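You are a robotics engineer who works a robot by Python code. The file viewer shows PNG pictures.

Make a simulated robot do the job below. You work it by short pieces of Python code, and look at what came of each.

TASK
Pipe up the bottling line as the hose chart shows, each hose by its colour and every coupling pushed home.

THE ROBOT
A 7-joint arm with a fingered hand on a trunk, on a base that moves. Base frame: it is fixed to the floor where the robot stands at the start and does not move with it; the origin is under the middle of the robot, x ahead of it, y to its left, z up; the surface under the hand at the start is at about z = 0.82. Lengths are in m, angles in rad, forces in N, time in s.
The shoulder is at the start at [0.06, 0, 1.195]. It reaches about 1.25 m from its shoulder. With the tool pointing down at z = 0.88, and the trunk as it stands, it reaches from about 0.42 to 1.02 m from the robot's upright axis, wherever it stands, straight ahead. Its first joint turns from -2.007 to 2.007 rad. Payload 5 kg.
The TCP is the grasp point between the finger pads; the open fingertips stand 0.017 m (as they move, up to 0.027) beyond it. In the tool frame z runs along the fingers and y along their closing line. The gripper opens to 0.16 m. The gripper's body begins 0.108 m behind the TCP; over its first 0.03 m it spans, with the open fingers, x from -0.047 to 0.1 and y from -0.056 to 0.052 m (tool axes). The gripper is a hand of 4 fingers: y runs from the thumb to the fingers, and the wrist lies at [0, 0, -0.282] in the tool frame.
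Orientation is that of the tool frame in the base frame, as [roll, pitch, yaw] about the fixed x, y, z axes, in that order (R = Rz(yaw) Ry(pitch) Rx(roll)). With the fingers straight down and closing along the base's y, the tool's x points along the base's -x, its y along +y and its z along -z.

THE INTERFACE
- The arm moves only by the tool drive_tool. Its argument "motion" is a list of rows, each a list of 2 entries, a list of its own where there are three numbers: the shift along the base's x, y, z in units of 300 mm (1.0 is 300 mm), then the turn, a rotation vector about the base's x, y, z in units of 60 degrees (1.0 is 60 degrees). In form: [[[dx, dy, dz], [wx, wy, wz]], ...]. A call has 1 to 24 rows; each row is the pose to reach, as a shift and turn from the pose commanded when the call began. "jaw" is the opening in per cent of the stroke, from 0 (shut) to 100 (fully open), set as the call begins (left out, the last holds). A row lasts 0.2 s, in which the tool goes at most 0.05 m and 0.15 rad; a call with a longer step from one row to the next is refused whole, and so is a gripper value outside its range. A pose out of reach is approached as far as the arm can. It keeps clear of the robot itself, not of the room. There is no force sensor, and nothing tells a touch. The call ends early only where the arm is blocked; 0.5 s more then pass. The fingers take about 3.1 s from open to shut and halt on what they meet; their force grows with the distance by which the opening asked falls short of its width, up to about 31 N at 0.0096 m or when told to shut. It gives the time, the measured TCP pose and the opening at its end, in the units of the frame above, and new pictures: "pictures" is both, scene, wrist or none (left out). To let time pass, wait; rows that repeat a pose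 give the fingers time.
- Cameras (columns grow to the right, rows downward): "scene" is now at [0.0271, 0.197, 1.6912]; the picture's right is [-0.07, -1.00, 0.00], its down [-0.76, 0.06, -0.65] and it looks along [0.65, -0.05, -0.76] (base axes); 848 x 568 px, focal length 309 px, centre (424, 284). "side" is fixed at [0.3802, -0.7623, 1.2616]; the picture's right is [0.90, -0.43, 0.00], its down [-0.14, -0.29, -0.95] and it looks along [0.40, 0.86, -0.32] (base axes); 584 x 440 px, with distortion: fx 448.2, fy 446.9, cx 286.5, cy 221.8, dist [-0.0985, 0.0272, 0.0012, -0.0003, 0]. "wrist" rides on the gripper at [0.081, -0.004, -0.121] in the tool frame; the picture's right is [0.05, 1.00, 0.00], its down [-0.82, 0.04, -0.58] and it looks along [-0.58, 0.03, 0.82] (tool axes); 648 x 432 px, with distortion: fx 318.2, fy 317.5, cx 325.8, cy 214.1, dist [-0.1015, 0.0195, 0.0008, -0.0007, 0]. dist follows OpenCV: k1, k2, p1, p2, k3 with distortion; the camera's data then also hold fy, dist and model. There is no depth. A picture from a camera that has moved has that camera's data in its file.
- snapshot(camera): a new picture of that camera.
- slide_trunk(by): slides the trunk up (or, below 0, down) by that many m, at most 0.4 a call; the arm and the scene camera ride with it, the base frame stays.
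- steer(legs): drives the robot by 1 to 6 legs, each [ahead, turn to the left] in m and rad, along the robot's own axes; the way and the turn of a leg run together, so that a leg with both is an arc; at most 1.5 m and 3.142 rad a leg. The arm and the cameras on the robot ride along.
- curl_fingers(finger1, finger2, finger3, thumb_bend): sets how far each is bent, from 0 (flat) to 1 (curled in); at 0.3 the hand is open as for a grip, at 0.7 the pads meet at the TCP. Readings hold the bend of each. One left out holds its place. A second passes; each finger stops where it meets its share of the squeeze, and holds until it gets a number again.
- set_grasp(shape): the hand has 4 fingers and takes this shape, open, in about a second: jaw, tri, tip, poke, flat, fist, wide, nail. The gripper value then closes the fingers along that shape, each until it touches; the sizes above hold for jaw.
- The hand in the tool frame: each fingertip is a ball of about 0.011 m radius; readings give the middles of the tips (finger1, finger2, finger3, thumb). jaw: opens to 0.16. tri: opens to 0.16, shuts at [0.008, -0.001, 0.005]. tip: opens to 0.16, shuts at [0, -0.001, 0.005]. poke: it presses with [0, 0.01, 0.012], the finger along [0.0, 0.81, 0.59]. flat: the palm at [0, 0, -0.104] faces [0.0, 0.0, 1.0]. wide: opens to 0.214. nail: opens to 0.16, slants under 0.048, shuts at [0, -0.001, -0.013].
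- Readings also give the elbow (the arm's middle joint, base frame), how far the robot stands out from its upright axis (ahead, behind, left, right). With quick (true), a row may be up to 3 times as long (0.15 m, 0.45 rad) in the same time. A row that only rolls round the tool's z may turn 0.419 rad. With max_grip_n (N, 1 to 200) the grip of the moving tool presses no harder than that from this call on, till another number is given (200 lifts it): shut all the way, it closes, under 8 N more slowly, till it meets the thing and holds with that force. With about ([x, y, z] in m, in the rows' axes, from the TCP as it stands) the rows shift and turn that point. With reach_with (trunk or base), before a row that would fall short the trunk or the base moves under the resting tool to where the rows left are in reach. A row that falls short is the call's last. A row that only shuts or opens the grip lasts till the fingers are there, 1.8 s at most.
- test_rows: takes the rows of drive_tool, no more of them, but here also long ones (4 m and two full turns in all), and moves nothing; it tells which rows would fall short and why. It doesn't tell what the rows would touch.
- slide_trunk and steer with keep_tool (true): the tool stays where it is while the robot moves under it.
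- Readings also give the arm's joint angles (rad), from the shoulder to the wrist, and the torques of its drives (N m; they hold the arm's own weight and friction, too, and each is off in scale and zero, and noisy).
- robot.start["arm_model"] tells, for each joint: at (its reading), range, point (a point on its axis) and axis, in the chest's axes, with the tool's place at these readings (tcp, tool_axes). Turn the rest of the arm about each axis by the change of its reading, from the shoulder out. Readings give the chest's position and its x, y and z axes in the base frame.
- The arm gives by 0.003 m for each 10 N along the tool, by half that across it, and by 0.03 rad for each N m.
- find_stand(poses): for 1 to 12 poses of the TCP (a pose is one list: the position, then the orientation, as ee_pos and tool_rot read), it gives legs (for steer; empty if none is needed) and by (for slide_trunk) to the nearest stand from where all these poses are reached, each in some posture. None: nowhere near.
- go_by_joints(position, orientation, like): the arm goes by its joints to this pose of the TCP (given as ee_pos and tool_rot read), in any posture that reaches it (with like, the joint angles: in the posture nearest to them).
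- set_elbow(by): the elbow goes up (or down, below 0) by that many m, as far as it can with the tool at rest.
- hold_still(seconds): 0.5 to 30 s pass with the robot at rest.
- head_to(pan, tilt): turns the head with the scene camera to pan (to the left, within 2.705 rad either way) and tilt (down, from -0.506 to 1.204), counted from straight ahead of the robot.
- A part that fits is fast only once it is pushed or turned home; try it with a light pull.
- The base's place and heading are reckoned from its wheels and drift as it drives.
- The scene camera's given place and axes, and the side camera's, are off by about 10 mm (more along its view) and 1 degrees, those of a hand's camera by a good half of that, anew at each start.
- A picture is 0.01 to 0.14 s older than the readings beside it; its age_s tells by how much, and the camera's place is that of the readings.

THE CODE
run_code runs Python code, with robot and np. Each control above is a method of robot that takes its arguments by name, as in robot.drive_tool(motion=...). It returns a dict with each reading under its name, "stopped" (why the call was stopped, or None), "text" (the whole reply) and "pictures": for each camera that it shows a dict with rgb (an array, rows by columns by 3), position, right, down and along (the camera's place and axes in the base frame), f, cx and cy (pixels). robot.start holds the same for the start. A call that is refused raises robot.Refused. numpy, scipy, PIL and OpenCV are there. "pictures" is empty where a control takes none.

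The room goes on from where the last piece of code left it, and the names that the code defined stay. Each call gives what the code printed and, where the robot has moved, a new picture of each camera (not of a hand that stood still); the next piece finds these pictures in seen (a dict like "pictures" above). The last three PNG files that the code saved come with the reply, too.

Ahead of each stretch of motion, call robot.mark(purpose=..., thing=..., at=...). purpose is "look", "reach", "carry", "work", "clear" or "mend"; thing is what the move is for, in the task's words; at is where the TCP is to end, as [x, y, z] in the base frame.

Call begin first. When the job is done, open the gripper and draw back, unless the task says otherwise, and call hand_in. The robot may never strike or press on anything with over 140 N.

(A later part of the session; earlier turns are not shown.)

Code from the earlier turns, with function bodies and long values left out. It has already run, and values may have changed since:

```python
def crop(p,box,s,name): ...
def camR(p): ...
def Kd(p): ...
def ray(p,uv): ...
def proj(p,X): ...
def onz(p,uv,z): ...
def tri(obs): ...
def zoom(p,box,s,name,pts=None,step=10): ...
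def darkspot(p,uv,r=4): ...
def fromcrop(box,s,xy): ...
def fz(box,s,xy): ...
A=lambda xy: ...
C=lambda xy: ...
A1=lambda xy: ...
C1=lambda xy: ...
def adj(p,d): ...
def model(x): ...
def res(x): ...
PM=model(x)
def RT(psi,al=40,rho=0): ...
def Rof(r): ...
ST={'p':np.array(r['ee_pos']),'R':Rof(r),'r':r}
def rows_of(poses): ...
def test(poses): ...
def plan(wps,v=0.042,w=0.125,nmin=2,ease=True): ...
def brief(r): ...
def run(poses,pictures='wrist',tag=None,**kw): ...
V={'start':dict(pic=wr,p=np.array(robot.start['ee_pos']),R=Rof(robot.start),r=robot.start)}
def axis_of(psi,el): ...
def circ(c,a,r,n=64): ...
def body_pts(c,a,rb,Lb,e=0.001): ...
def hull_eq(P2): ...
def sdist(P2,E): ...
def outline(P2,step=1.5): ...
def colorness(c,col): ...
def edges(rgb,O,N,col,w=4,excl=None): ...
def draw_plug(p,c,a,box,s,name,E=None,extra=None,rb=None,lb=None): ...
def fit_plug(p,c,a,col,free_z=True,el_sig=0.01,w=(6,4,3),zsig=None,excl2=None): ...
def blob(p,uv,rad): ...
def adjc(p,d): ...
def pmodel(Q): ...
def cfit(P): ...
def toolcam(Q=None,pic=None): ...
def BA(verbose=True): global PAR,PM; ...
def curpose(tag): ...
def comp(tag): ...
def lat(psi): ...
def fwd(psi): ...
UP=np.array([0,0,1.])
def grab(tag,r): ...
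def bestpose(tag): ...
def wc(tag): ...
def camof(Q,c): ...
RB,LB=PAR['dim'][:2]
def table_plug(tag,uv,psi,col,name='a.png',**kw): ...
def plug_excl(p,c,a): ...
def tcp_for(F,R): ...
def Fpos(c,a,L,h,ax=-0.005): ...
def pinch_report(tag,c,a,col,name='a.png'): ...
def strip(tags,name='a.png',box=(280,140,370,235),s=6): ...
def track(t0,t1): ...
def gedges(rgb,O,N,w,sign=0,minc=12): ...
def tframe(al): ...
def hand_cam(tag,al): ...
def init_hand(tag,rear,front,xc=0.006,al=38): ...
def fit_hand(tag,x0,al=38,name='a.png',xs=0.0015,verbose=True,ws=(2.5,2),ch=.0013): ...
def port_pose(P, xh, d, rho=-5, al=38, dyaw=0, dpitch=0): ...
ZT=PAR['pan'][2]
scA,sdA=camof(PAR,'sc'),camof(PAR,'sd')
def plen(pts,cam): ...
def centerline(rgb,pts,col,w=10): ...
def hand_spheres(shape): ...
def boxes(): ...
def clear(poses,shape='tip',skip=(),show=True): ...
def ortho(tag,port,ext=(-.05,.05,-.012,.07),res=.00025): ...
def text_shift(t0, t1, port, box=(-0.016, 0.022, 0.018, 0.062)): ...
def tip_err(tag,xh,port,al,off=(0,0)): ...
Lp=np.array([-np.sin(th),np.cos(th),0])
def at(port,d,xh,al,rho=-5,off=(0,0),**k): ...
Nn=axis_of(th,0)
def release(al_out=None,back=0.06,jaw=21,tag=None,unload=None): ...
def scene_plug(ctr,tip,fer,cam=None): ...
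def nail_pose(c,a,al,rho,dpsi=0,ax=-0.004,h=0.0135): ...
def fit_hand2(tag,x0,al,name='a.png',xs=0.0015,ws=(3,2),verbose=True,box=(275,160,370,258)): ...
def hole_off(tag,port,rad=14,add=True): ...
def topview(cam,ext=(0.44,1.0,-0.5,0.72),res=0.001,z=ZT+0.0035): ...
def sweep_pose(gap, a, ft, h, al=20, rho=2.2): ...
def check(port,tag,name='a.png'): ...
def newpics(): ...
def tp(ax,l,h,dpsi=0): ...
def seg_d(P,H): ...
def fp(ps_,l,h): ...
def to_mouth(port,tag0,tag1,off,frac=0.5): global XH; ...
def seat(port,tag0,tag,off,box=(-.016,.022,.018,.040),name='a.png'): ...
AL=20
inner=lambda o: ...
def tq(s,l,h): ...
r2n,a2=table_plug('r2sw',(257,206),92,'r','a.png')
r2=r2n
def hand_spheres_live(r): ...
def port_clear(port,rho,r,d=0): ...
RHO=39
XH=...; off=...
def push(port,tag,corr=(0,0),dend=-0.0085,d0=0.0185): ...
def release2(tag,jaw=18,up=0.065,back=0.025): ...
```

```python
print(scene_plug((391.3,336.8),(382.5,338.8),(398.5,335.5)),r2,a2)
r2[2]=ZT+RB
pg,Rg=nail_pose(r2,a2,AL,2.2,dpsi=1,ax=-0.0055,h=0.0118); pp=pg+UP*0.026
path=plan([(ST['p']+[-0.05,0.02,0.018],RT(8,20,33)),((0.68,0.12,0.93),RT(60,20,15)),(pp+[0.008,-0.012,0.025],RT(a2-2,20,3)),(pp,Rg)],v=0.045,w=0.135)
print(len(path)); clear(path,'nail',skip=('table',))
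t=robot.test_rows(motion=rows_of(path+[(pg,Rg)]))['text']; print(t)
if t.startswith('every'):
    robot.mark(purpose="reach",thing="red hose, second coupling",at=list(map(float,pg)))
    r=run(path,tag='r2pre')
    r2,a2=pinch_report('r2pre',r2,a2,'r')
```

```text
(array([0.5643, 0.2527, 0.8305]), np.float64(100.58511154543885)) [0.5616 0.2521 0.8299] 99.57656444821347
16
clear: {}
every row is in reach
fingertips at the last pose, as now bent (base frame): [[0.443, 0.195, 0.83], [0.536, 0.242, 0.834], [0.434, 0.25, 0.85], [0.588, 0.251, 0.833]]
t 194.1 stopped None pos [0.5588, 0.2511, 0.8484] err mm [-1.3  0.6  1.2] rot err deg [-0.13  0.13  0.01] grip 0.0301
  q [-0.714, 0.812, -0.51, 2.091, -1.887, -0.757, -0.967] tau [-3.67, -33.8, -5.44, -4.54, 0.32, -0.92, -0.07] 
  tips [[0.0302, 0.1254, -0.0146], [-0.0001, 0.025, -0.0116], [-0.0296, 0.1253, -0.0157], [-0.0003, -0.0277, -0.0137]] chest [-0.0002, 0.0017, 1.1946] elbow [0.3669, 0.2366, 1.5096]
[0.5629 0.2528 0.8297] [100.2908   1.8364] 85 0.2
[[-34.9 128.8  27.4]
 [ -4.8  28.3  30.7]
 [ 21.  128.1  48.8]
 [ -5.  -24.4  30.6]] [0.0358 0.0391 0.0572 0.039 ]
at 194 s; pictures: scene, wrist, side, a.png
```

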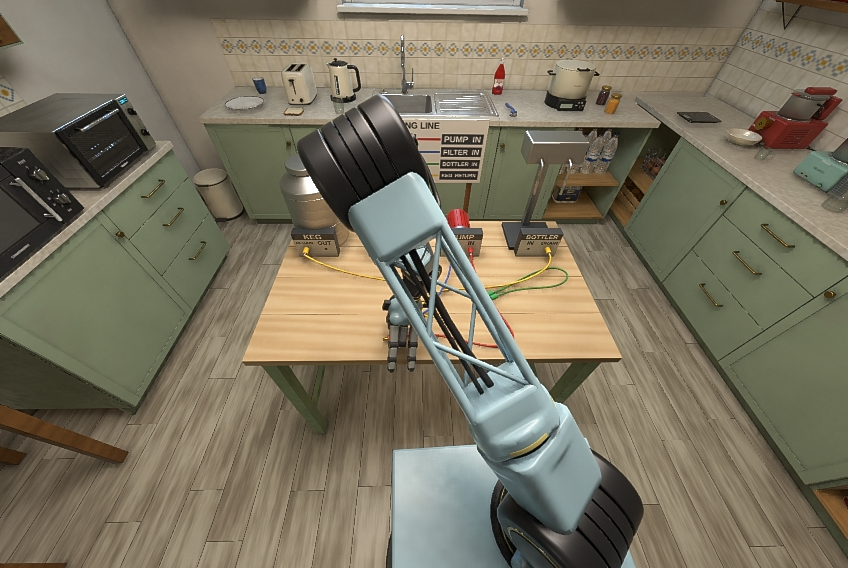

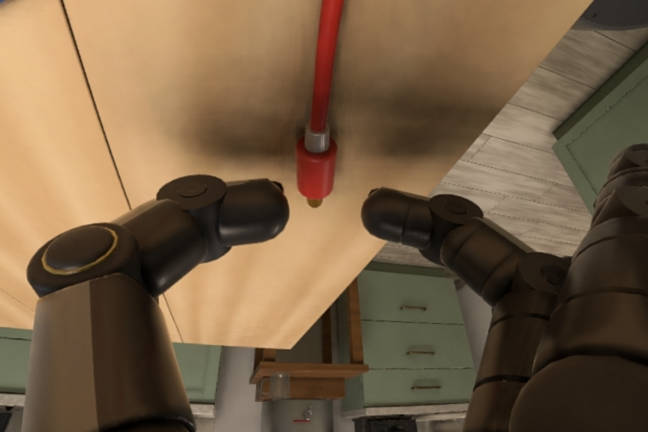

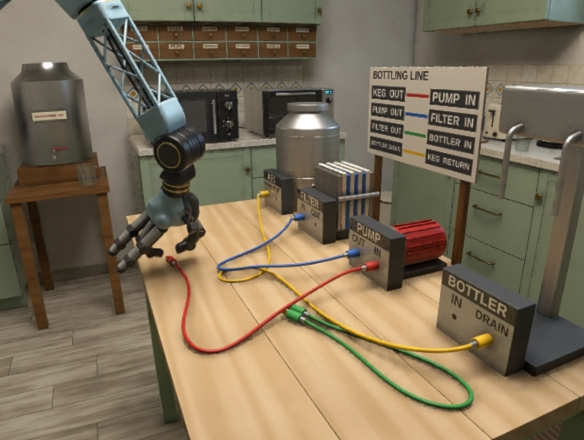

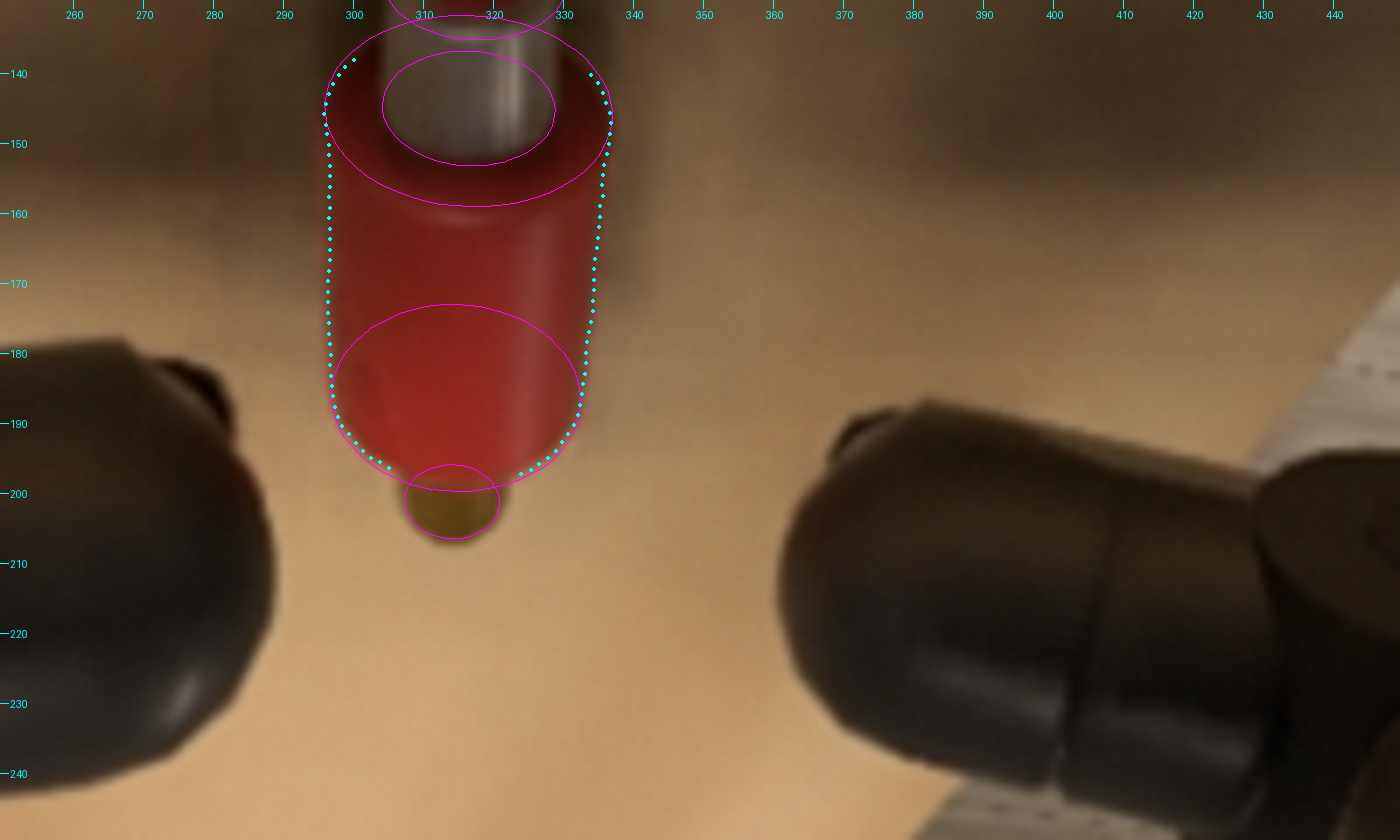

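```python
pg,Rg=nail_pose(r2,a2,AL,2.2,dpsi=0.8,ax=-0.0062,h=0.0114); pg=pg-lat(a2)*0.0005
r=run([(pg+UP*h,Rg) for h in (.014,.004,0)],pictures=None)
r=run([(pg,Rg)],jaw=0,tag='r2c')
T=np.array(r['fingertips']); ok=0.031<T[1,1]-T[3,1]<0.037; print('pinch width',T[1,1]-T[3,1],ok)
if ok:
    robot.mark(purpose="carry",thing="red hose coupling to KEG OUT",at=list(map(float,PM['KO']-Nn*0.06)))
    r=robot.curl_fingers(finger1=0,finger3=0); print(r['fingertips'],r['grip_width'])
    r=run([(pg+UP*h,Rg) for h in (.005,.013,.023,.035)],tag='r2l')
    XC=0.0005
    x0=init_hand('r2l',(321,193),(318,247),XC,AL)
    XH=fit_hand2('r2l',x0,AL,ws=(5,3,2))
    for rho in (36,38,40): port_clear('KO',rho,r)
```

```text
t 195.2 stopped None pos [0.5628, 0.2503, 0.8217] err mm [ 0.7 -0.3  0.9] rot err deg [-0.01  0.15  0.12] grip 0.0306
  q [-0.689, 0.86, -0.478, 2.072, -1.845, -0.74, -1.016] tau [-3.09, -32.58, -5.57, -3.78, 0.24, -0.19, -0.2] 
  tips [[0.0302, 0.1254, -0.0146], [-0.0001, 0.025, -0.0116], [-0.0296, 0.1253, -0.0157], [-0.0003, -0.0277, -0.0137]] chest [-0.0003, 0.0017, 1.1947] elbow [0.3878, 0.2402, 1.4922]
t 196.9 stopped None pos [0.5606, 0.2511, 0.8203] err mm [-1.5  0.5 -0.5] rot err deg [-0.08 -0.14  0.02] grip 0.0119
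  q [-0.689, 0.86, -0.476, 2.072, -1.841, -0.737, -1.019] tau [-4.46, -34.11, -5.45, -4.27, 0.1, -0.62, -0.19] 
  tips [[0.0301, 0.1101, -0.0029], [0.0001, 0.0154, -0.012], [-0.0307, 0.11, -0.004], [-0.0002, -0.0199, -0.0143]] chest [-0.0003, 0.0017, 1.1946] elbow [0.385, 0.2449, 1.4891]
pinch width 0.0353 True
[[0.0304, 0.1261, -0.016], [0.0001, 0.0154, -0.012], [-0.0303, 0.1265, -0.0154], [-0.0002, -0.0199, -0.0143]] 0.1348
t 199.1 stopped None pos [0.5614, 0.2506, 0.8557] err mm [-0.7  0.  -0.1] rot err deg [-0.06  0.08  0.05] grip 0.1352
  q [-0.723, 0.801, -0.524, 2.089, -1.902, -0.768, -0.96] tau [-4.29, -34.78, -5.63, -5.97, 0.27, -1.0, -0.21] 
  tips [[0.0304, 0.1261, -0.016], [0.0001, 0.0154, -0.012], [-0.0303, 0.1265, -0.0154], [-0.0002, -0.0199, -0.0143]] chest [0.0006, 0.0003, 1.1944] elbow [0.3636, 0.2385, 1.5171]
r2l c mm [ 0.2 -2.2  9.2] yaw,pitch [-1.3  2. ] tip [27.1 -2.8 10.1] 74 31 23 17 rms 0.46 pin bias -0.5 pads [-4.5 12.4]
KO 36 {'K': (np.float64(3.7), np.float64(2.8)), 'keg': (np.float64(22.5), np.float64(42.8)), 'table': (np.float64(104.9), np.float64(6.7))}
KO 38 {'K': (np.float64(7.0), np.float64(2.8)), 'keg': (np.float64(22.5), np.float64(42.8)), 'table': (np.float64(108.5), np.float64(5.4))}
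KO 40 {'K': (np.float64(10.2), np.float64(2.8)), 'keg': (np.float64(22.5), np.float64(42.8)), 'table': (np.float64(112.1), np.float64(4.1))}
at 199 s; pictures: scene, wrist, side, a.png
```

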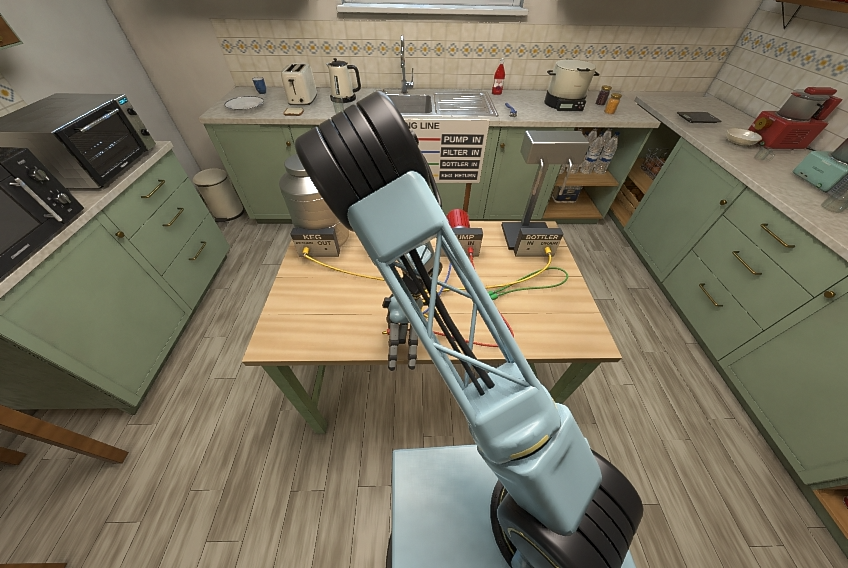

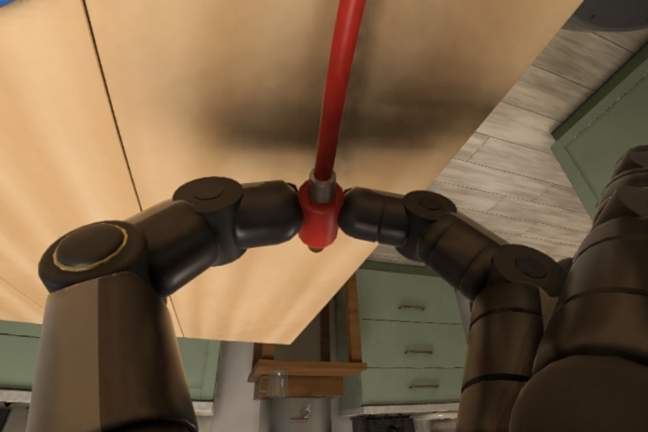

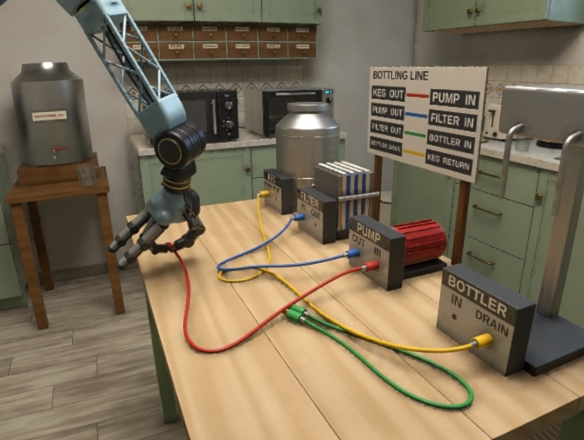

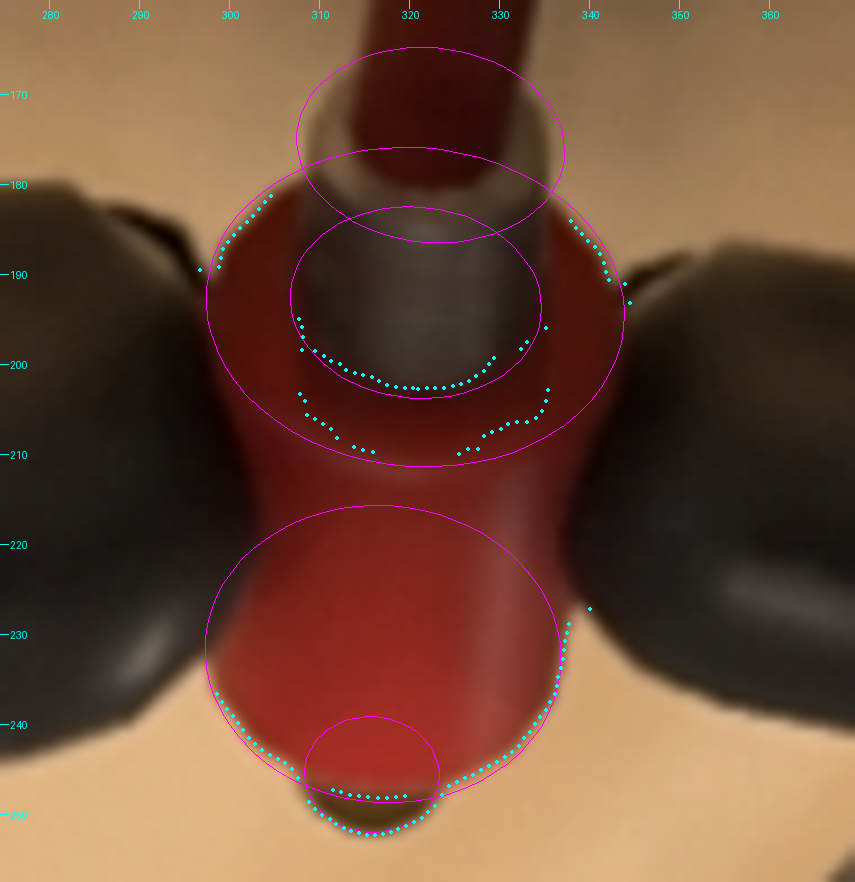

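```python
newpics()
ysc=centerline(scA['rgb'],[(309,257.5),(316,261),(328,265.5),(340,269),(350,273),(360,275.5)],'y',w=3)
ysd=centerline(sdA['rgb'],[(259.5,197),(258.7,204),(258.5,212),(259.5,222),(261,230)],'y',w=3)
from scipy.interpolate import interp1d
fine=np.array([np.interp(np.linspace(0,len(ysd)-1,300),np.arange(len(ysd)),ysd[:,k]) for k in (0,1)]).T
RS=[ray(sdA,q) for q in fine]; YH=[]
for q in ysc[::2]:
    o,v=ray(scA,q); best=min(((abs((o2-o)@np.cross(v,v2))/np.linalg.norm(np.cross(v,v2)),i) for i,(o2,v2) in enumerate(RS)))
    X,_=tri([(scA,q),(sdA,fine[best[1]])]); YH.append(X); print(np.round(X,4),'rel KO (out,left,up)',np.round([-(X-PM['KO'])@Nn*1e3,(X-PM['KO'])@Lp*1e3,(X[2]-PM['KO'][2])*1e3]),round(best[0]*1e3,1))
YH=np.array(YH)
zoom(scA,(290,235,370,285),12,'a.png',pts=ysc[::2]); zoom(sdA,(240,180,300,240),12,'b.png',pts=ysd[::2])
```

```text
[0.0273 0.1974 1.691 ]
[0.9252 0.5691 0.857 ] rel KO (out,left,up) [39. 56. -8.] 0.1
[0.9195 0.5591 0.847 ] rel KO (out,left,up) [ 44.  46. -18.] 0.1
[0.9139 0.5456 0.8421] rel KO (out,left,up) [ 49.  32. -23.] 0.1
[0.9082 0.5314 0.8385] rel KO (out,left,up) [ 54.  18. -26.] 0.1
[0.9031 0.5189 0.8311] rel KO (out,left,up) [ 59.   5. -34.] 0.1
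[0.8969 0.5034 0.8302] rel KO (out,left,up) [ 64. -11. -34.] 0.1
[0.8913 0.4895 0.8254] rel KO (out,left,up) [ 69. -25. -39.] 0.0
[0.8856 0.4741 0.8248] rel KO (out,left,up) [ 74. -41. -40.] 0.0
[0.8799 0.459  0.8241] rel KO (out,left,up) [ 79. -56. -41.] 0.1
[0.874  0.4434 0.8249] rel KO (out,left,up) [ 85. -72. -40.] 0.0
[0.869  0.4287 0.8227] rel KO (out,left,up) [ 89. -87. -42.] 0.0
[0.8633 0.4133 0.8222] rel KO (out,left,up) [  94. -102.  -42.] 0.0
[0.8582 0.3982 0.8214] rel KO (out,left,up) [  98. -118.  -43.] 0.0
[0.8533 0.3831 0.8211] rel KO (out,left,up) [ 103. -133.  -44.] 0.1
at 199 s; pictures: a.png, b.png
```

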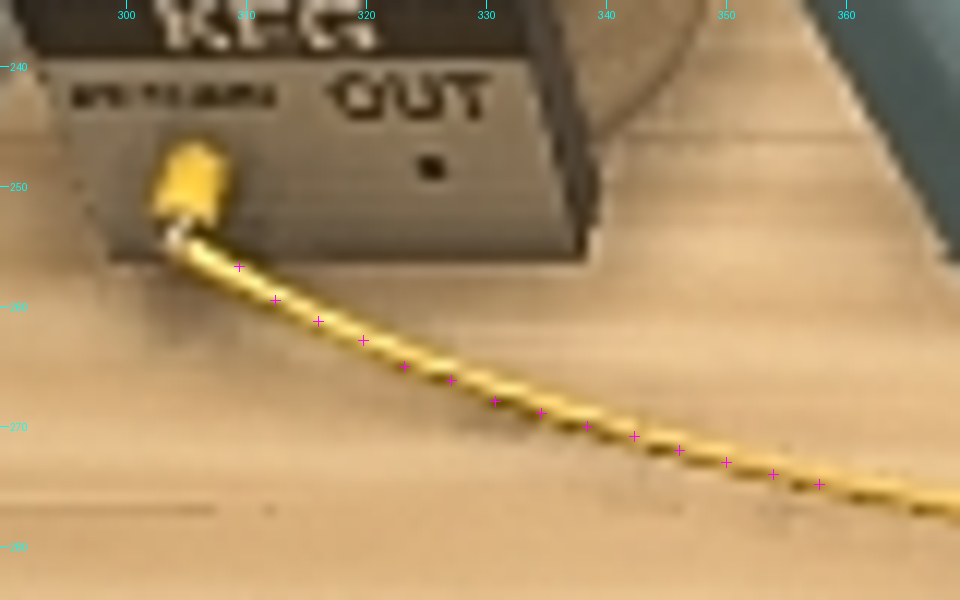

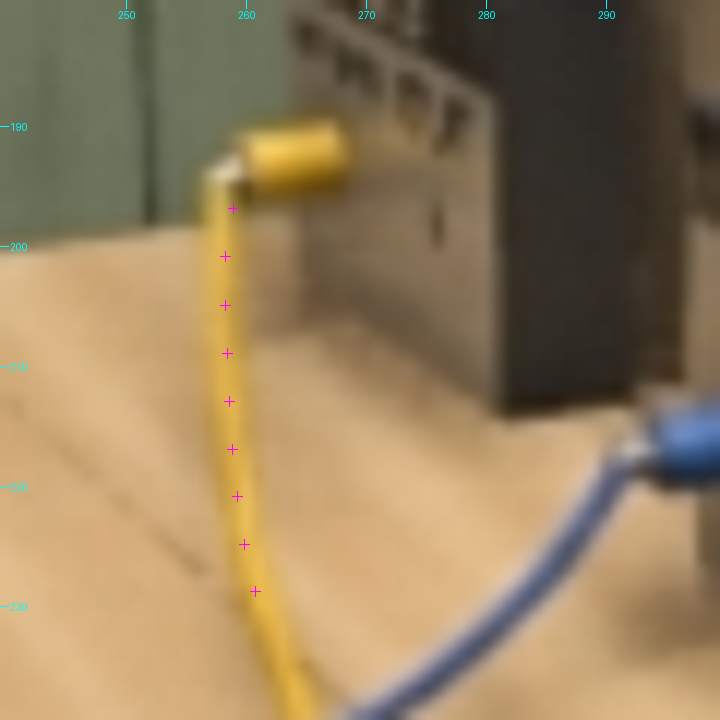

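```python
RHO=37.5
ps,Rs=at('KO',0.040,XH,AL,RHO); print(ps)
path=plan([(ST['p']+[0.004,0.018,0.04],RT(96,20,4)),((0.66,0.385,0.94),RT(64,20,14)),((0.80,0.485,0.935),RT(24,20,28)),(ps+[-0.016,-0.002,0.03],RT(2,20,36)),(ps,Rs)],v=0.028,w=0.11)
print(len(path)); clear(path,'nail')
t=robot.test_rows(motion=rows_of(path[1::2]+[at('KO',-0.009,XH,AL,RHO)]))['text']; print(t)
if t.startswith('every'):
    r=run(path,tag='r2s')
    XH=fit_hand2('r2s',np.r_[XC,XH[1:]],AL,ws=(4,3,2),box=(275,155,370,290))
    off=hole_off('r2s','KO',rad=11)
    tip_err('r2s',XH,'KO',AL,off)
```

```text
[0.9077 0.5211 0.8587]
21
clear: {'K': (27, 20, (-0.03, 0.126, -0.016)), 'table': (1, 20, (0.0, -0.052, -0.014))}
every row is in reach
fingertips at the last pose, as now bent (base frame): [[0.924, 0.616, 0.94], [0.952, 0.524, 0.877], [0.981, 0.603, 0.955], [0.951, 0.493, 0.857]]
t 203.8 stopped None pos [0.9064, 0.5199, 0.8577] err mm [-1.3 -1.2 -1. ] rot err deg [-0.    0.15  0.04] grip 0.1352
  q [-0.73, 1.225, -0.543, 1.19, -1.478, -0.71, 1.049] tau [-4.89, -49.19, -6.96, -11.94, 1.32, -0.36, -0.14] 
  tips [[0.0304, 0.1261, -0.016], [-0.0007, 0.0132, -0.0125], [-0.0303, 0.1265, -0.0154], [-0.0002, -0.0199, -0.0143]] chest [0.0004, -0.0, 1.1948] elbow [0.4328, 0.3058, 1.3295]
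r2s c mm [ 0.7 -2.   8.3] yaw,pitch [1.3 0.9] tip [27.5 -1.4  8.7] 69 32 19 0 rms 0.35 pin bias None pads [-4.2 12.7]
KO hole [316.8424 272.3484] [16.3 17.9] off mm [-0.2196  0.9224]
face gap 40.8 mm; tip left 0.7 up -1.8; yaw 2.8 pitch 0.6
at 204 s; pictures: scene, wrist, side, a.png
```

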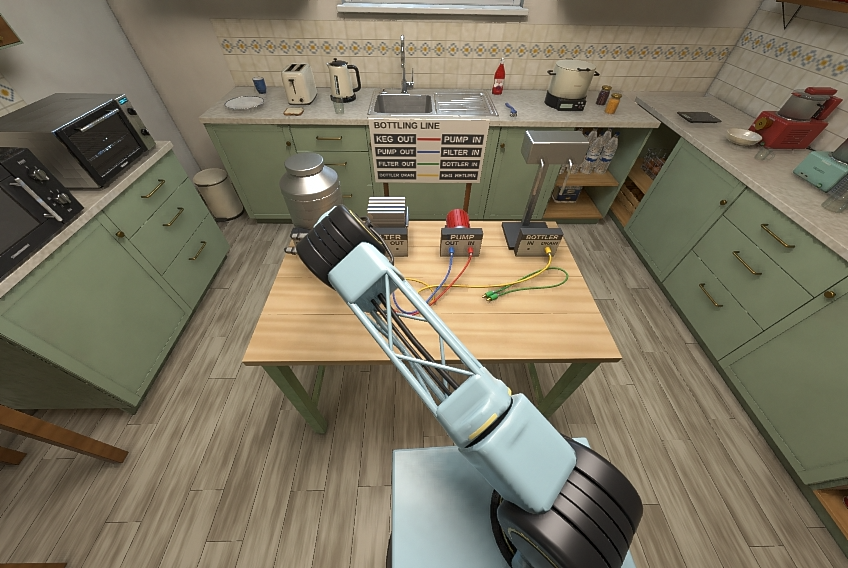

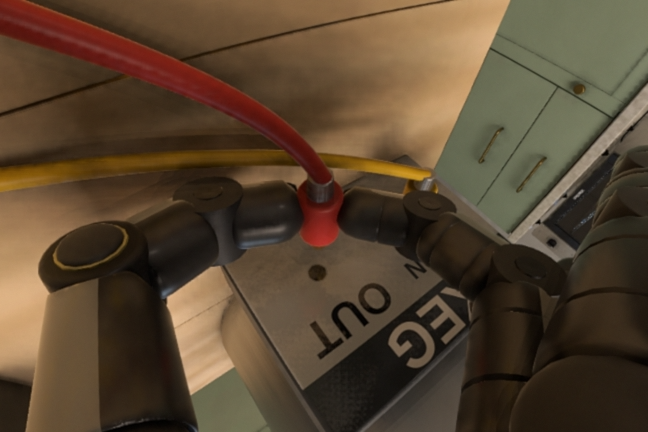

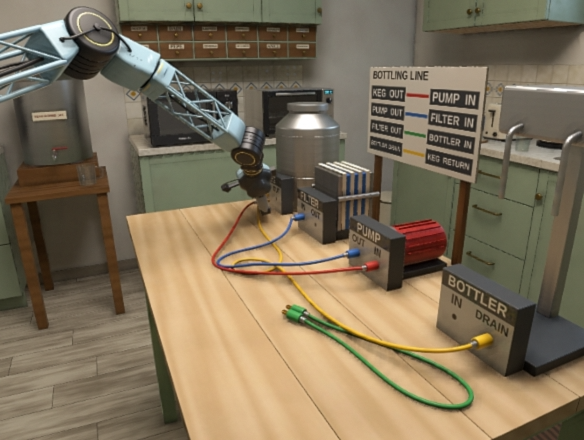

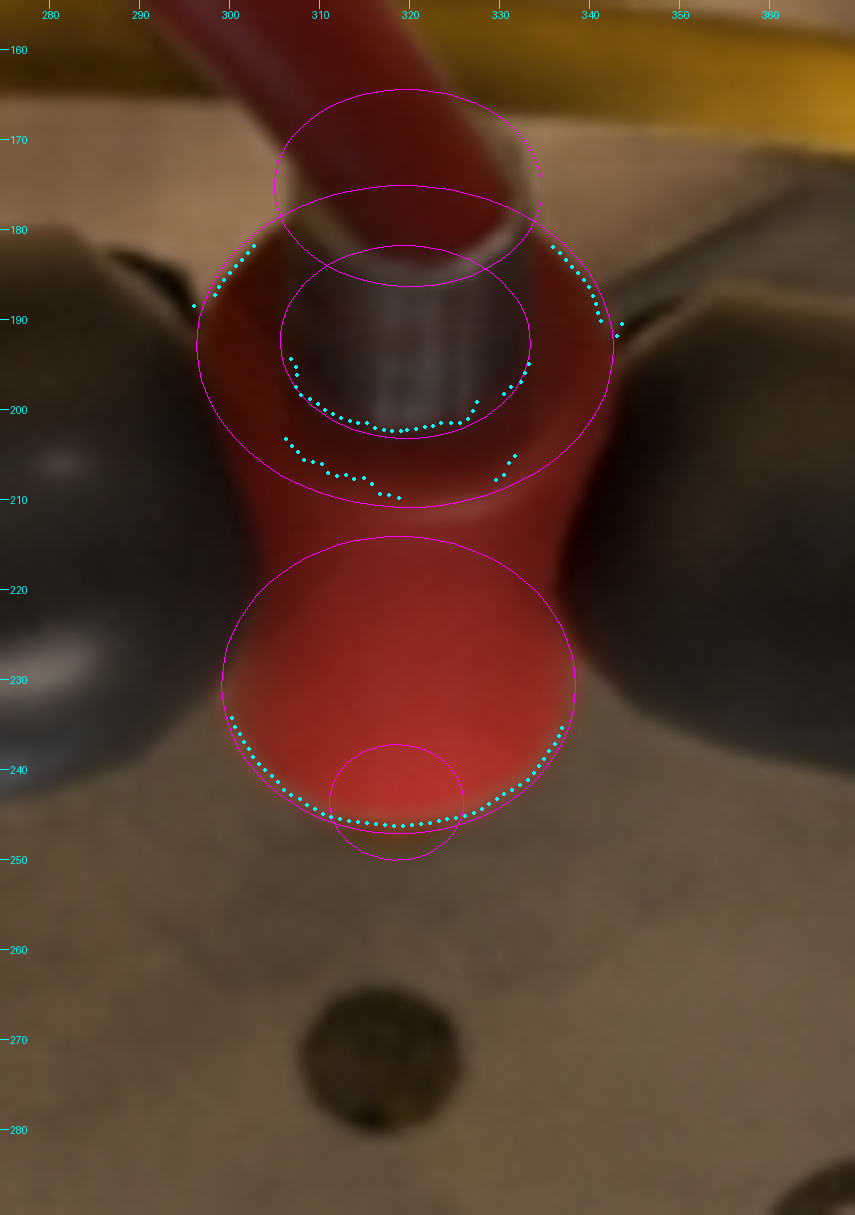

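```python
port_clear('KO',RHO,ST['r'])
def to_mouth(port,tag0,tag1,off,frac=0.5,ds=(0.034,0.023,0.0185)):
    global XH
    robot.mark(purpose="work",thing="coupling into "+port,at=list(map(float,at(port,0,XH,AL,RHO,off*frac)[0])))
    r=run([at(port,d,XH,AL,RHO,off*frac) for d in ds],tag=tag1)
    XH=fit_hand2(tag1,np.r_[XC,XH[1:]],AL,box=(275,160,370,280))
    sh,mx=text_shift(tag0,tag1,port,(-.016,.022,.018,.04)); print('text shift',sh*1e3,mx)
    return tip_err(tag1,XH,port,AL,off+sh)
face,tip=to_mouth('KO','r2s','r2i',off,frac=0.6,ds=(0.032,0.023,0.0185))
```

```text
KO 37.5 {'K': (np.float64(6.5), np.float64(5.2)), 'keg': (np.float64(17.4), np.float64(45.2)), 'table': (np.float64(108.6), np.float64(6.4))}
t 204.9 stopped None pos [0.9287, 0.518, 0.8588] err mm [-0.3 -1.4 -1.1] rot err deg [ 0.06 -0.02  0.14] grip 0.1352
  q [-0.719, 1.253, -0.562, 1.124, -1.511, -0.702, 1.15] tau [-4.84, -49.71, -7.14, -12.27, 1.24, 0.05, -0.11] 
  tips [[0.0304, 0.1261, -0.016], [-0.0007, 0.0132, -0.0125], [-0.0303, 0.1265, -0.0154], [-0.0002, -0.0199, -0.0143]] chest [0.0005, 0.0001, 1.1948] elbow [0.4425, 0.3019, 1.3141]
r2i c mm [ 0.6 -2.   7.7] yaw,pitch [2.4 0.1] tip [27.4 -0.9  7.7] 68 32 19 2 rms 0.36 pin bias -1.8 pads [-4.2 12.7]
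text shift [ 0.5 -1. ] 0.9026296138763428
face gap 19.0 mm; tip left -0.5 up -1.2; yaw 1.5 pitch 0.0
at 205 s; pictures: scene, wrist, side, a.png
```

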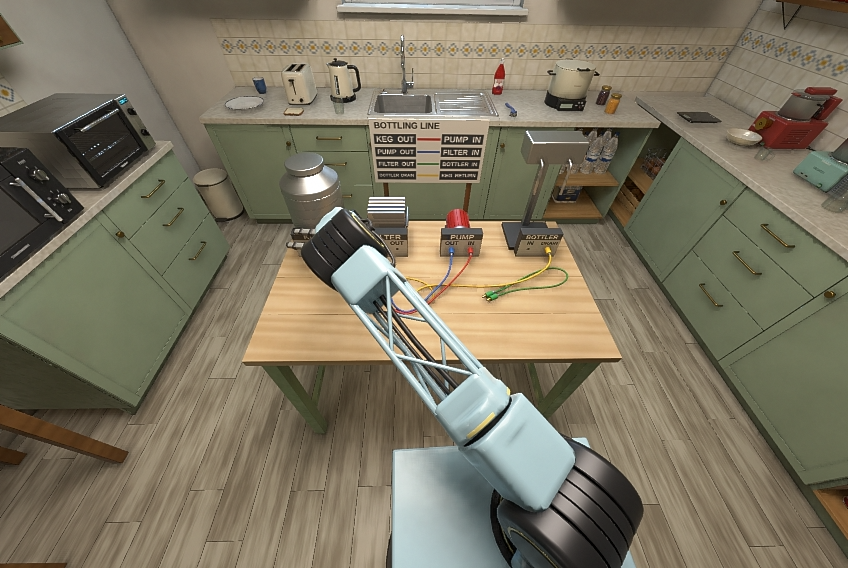

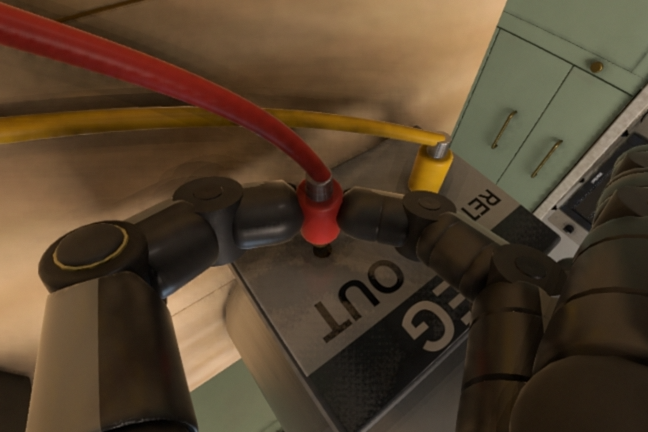

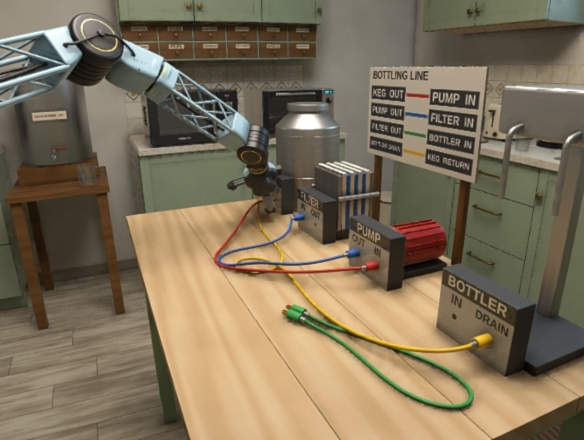

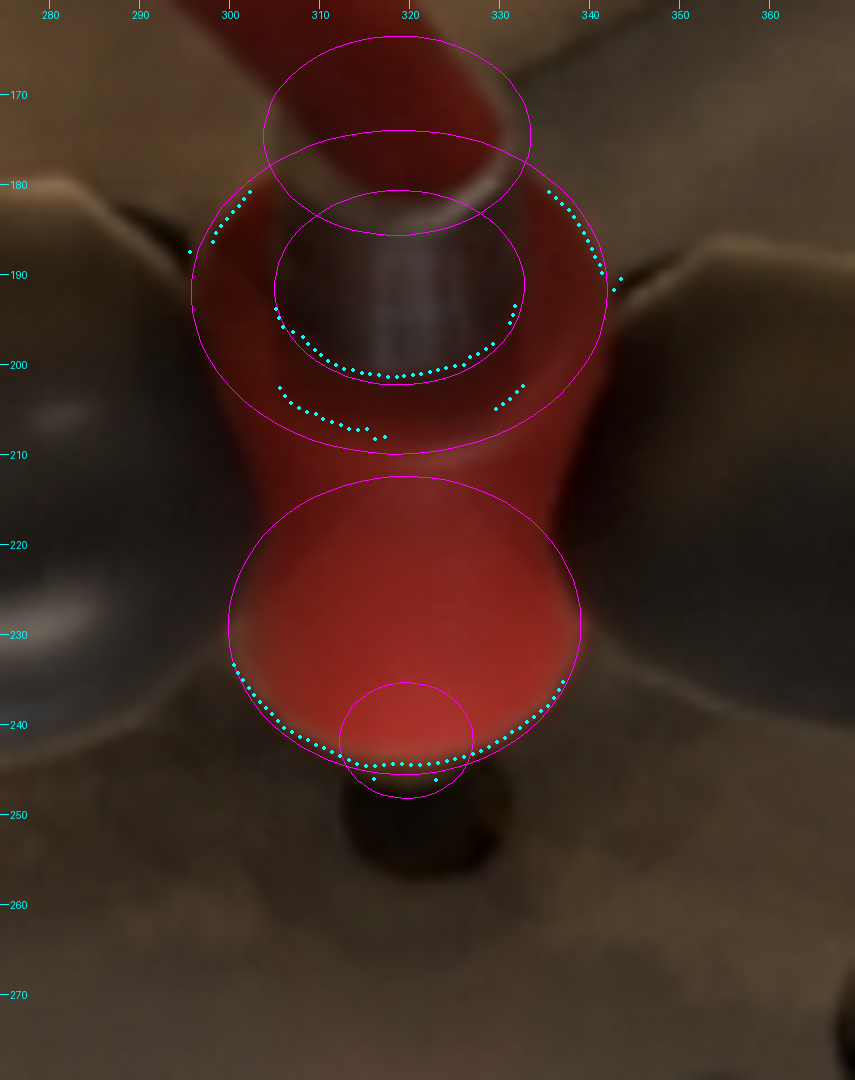

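```python
x=push('KO','r2p',corr=(0.0001,0.0018),dend=-0.009)
```

```text
t 206.5 stopped None pos [0.9524, 0.5176, 0.8613] err mm [-4.1 -0.6 -0.4] rot err deg [ 0.12  0.02 -0.02] grip 0.1358
  q [-0.691, 1.297, -0.585, 1.021, -1.559, -0.726, 1.236] tau [-2.02, -53.42, -9.9, -16.39, 2.41, 1.95, -0.2] 
  tips [[0.0304, 0.1261, -0.016], [-0.0003, 0.0134, -0.0128], [-0.0303, 0.1265, -0.0154], [-0.0002, -0.0199, -0.0143]] chest [-0.0008, 0.0, 1.1961] elbow [0.4529, 0.2947, 1.299]
r2p c mm [ 0.6 -2.   7.2] yaw,pitch [2.7 0.2] tip [27.5 -0.8  7.2] 23 14 0 8 rms 0.93 pin bias 0.5 pads [-4.4 12.8]
lag mm 4.021108424766801
face gap -4.7 mm; tip left 0.7 up 1.4; yaw 1.6 pitch 0.3
at 206 s; pictures: scene, wrist, side, a.png
```

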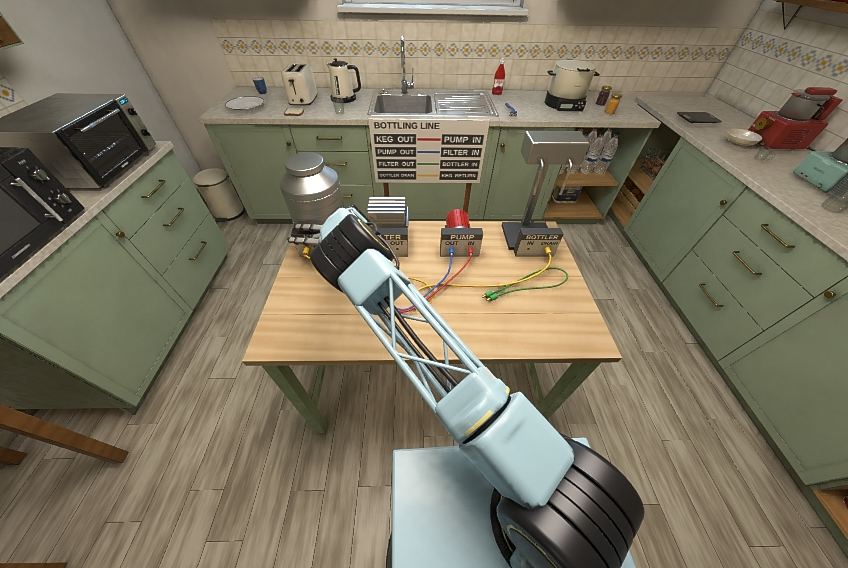

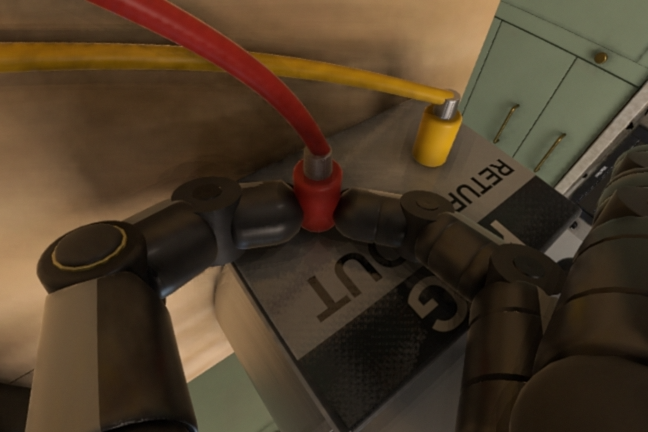

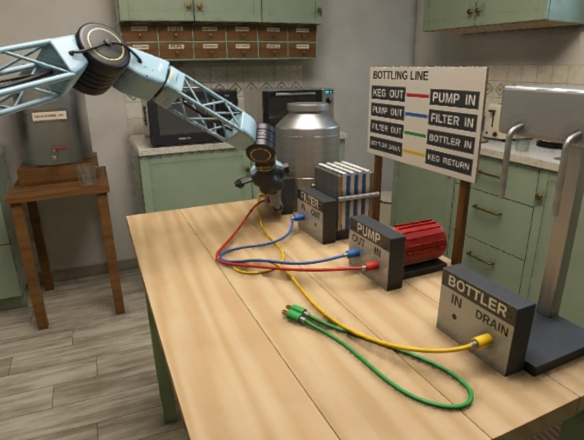

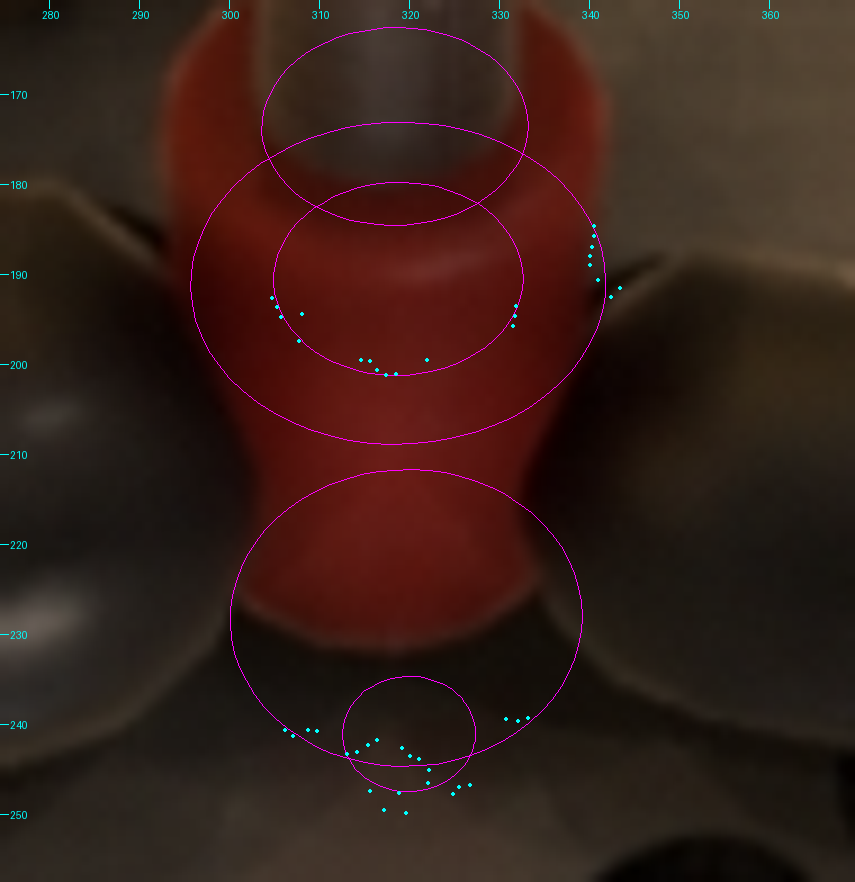

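```python
x0=init_hand('r2p',(317.3,171),(317.5,232),-0.009,AL); print(x0)
x=fit_hand2('r2p',x0,AL,ws=(4,3,2),xs=0.004,box=(275,130,370,250))
tip_err('r2p',x,'KO',AL)
cp=wc('r2p'); sh,mx=text_shift('r2s','r2p','KO',(-.016,.022,.018,.04)); print(sh,mx)
o=off+sh
c=PM['KO']+o[0]*Lp+o[1]*UP-Nn*LB/2
im=draw_plug(cp,c,Nn,(270,80,480,260),5,'b.png',extra=[circ(PM['KR']+sh[0]*Lp+sh[1]*UP-Nn*s_,Nn,RB) for s_ in (0,LB)])
print(ST['r']['text'])
```

```text
[-0.009  -0.0031  0.0064  0.034   0.0572]
r2p c mm [-10.1  -3.4   7.1] yaw,pitch [1.5 3.5] tip [16.7 -2.7  8.7] 94 35 29 10 rms 0.42 pin bias 0.0 pads [-4.4 12.8]
face gap 6.0 mm; tip left -1.7 up 1.7; yaw -1.4 pitch 2.2
[ 0.     -0.0015] 0.7546103596687317
t: 206.5
ee_pos: [0.9524, 0.5176, 0.8613]
tool_rot: [2.461, 0.248, 2.871]
grip_width: 0.1358
shape: fingers
bend: [0.0, 0.73, 0.0, 0.56]
fingertips: [[0.0304, 0.1261, -0.016], [-0.0003, 0.0134, -0.0128], [-0.0303, 0.1265, -0.0154], [-0.0002, -0.0199, -0.0143]]
joint angles: [-0.691, 1.297, -0.585, 1.021, -1.559, -0.726, 1.236]
joint torques: [-2.02, -53.42, -9.9, -16.39, 2.41, 1.95, -0.2]
elbow: [0.4529, 0.2947, 1.299]
joints allow a turn about the tool's z of: [1.745, -4.189]
trunk travel left (down, up): [-0.55, 0.44]
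robot x, y, heading: [-0.002, -0.0026, -0.002]
stands out: [0.997, 0.31, 0.631, 0.35]
chest position: [-0.0008, 0.0, 1.1961]
chest axes: [[1.0, 0.0002, 0.0004], [-0.0002, 1.0, -0.0002], [-0.0004, 0.0002, 1.0]]
head pan, tilt: [-0.073, 0.864]
at 206 s; pictures: a.png, b.png
```

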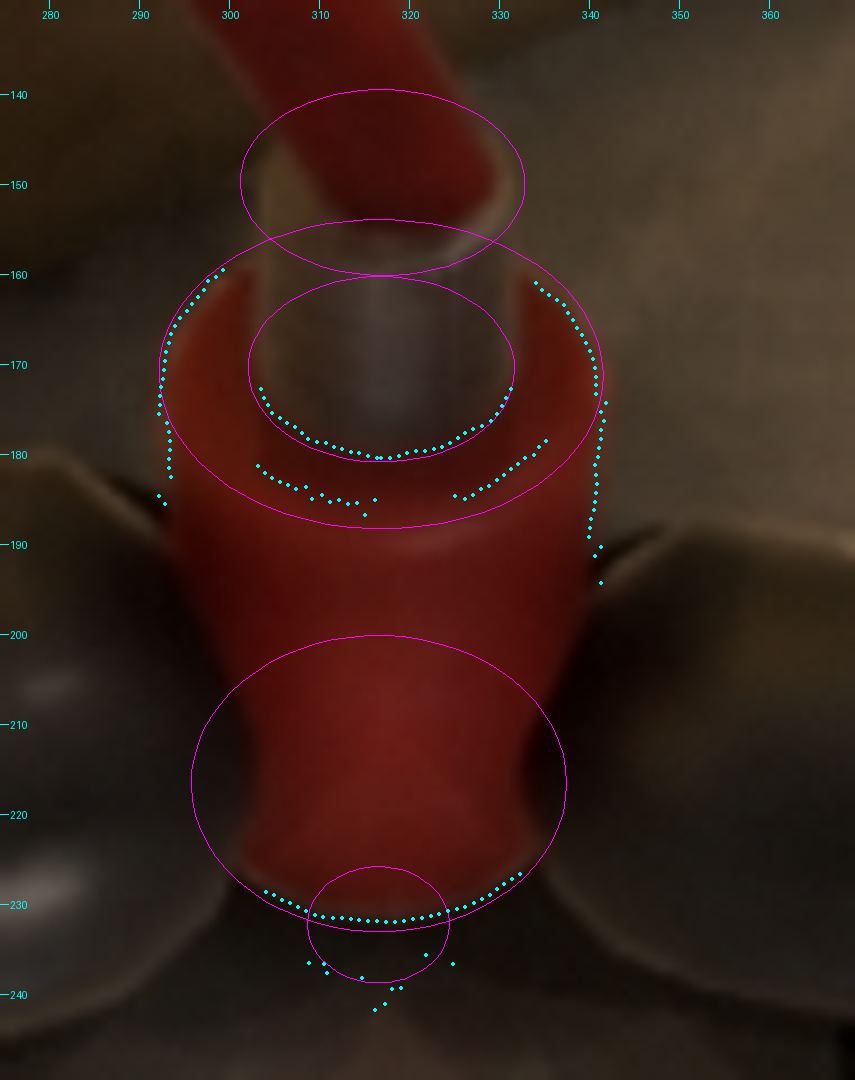

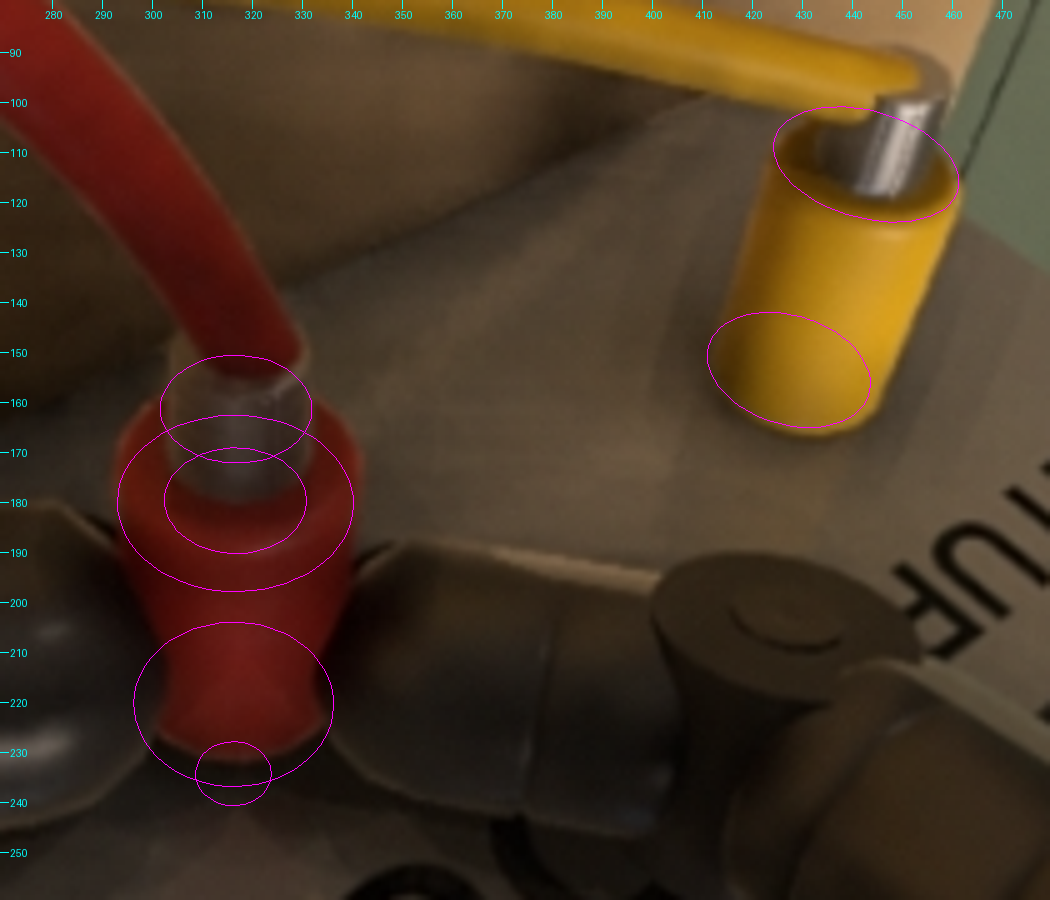

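```python
R0=ST['R']; pm=np.array(ST['r']['ee_pos']); p0=ST['p']+Nn*((pm-ST['p'])@Nn-0.0008)
p1=p0-Nn*0.0135+Lp*0.0003-UP*0.0022
robot.mark(purpose="mend",thing="red hose coupling in KEG OUT",at=list(map(float,p1)))
run([(p0,R0)],pictures=None)
run([(p0,R0),(p0,R0),(p0*.7+p1*.3,R0),(p1,R0)],jaw=13,pictures=None)
r=run([(p1,R0)],jaw=0,tag='r2c2')
zoom(V['r2c2']['pic'],(250,130,420,270),7,'b.png')
```

```text
t 207.1 stopped None pos [0.9523, 0.5173, 0.8614] err mm [ 0.7 -1.1 -0.3] rot err deg [ 0.24 -0.19 -0.03] grip 0.1357
  q [-0.695, 1.293, -0.583, 1.028, -1.553, -0.723, 1.227] tau [-6.63, -50.72, -6.74, -12.21, 1.45, -0.22, -0.13] 
  tips [[0.0304, 0.1261, -0.016], [0.0002, 0.0125, -0.0119], [-0.0303, 0.1265, -0.0154], [-0.0002, -0.0199, -0.0143]] chest [0.0001, 0.001, 1.1947] elbow [0.4505, 0.2944, 1.2989]
t 209.2 stopped None pos [0.9375, 0.5204, 0.8603] err mm [-0.7  1.1  0.8] rot err deg [ 0.24 -0.19 -0.03] grip 0.0218
  q [-0.71, 1.269, -0.567, 1.089, -1.525, -0.707, 1.178] tau [-5.12, -49.34, -7.99, -11.66, 1.03, -0.37, -0.24] 
  tips [[0.0301, 0.1256, -0.0149], [0.0006, 0.0199, -0.012], [-0.0295, 0.1251, -0.015], [-0.0003, -0.0243, -0.0136]] chest [0.0001, 0.0011, 1.1947] elbow [0.4449, 0.3004, 1.309]
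t 210.7 stopped None pos [0.9371, 0.5198, 0.8614] err mm [-1.1  0.5  1.9] rot err deg [ 0.35 -0.22  0.17] grip 0.0105
  q [-0.709, 1.267, -0.565, 1.089, -1.522, -0.707, 1.171] tau [-4.81, -48.97, -7.56, -11.22, 0.8, -0.14, -0.15] 
  tips [[0.0301, 0.1113, -0.0041], [0.0009, 0.013, -0.0124], [-0.0302, 0.1194, -0.0105], [0.0003, -0.0217, -0.015]] chest [-0.0001, 0.001, 1.1947] elbow [0.4456, 0.3008, 1.3094]
at 211 s; pictures: scene, wrist, side, b.png
```

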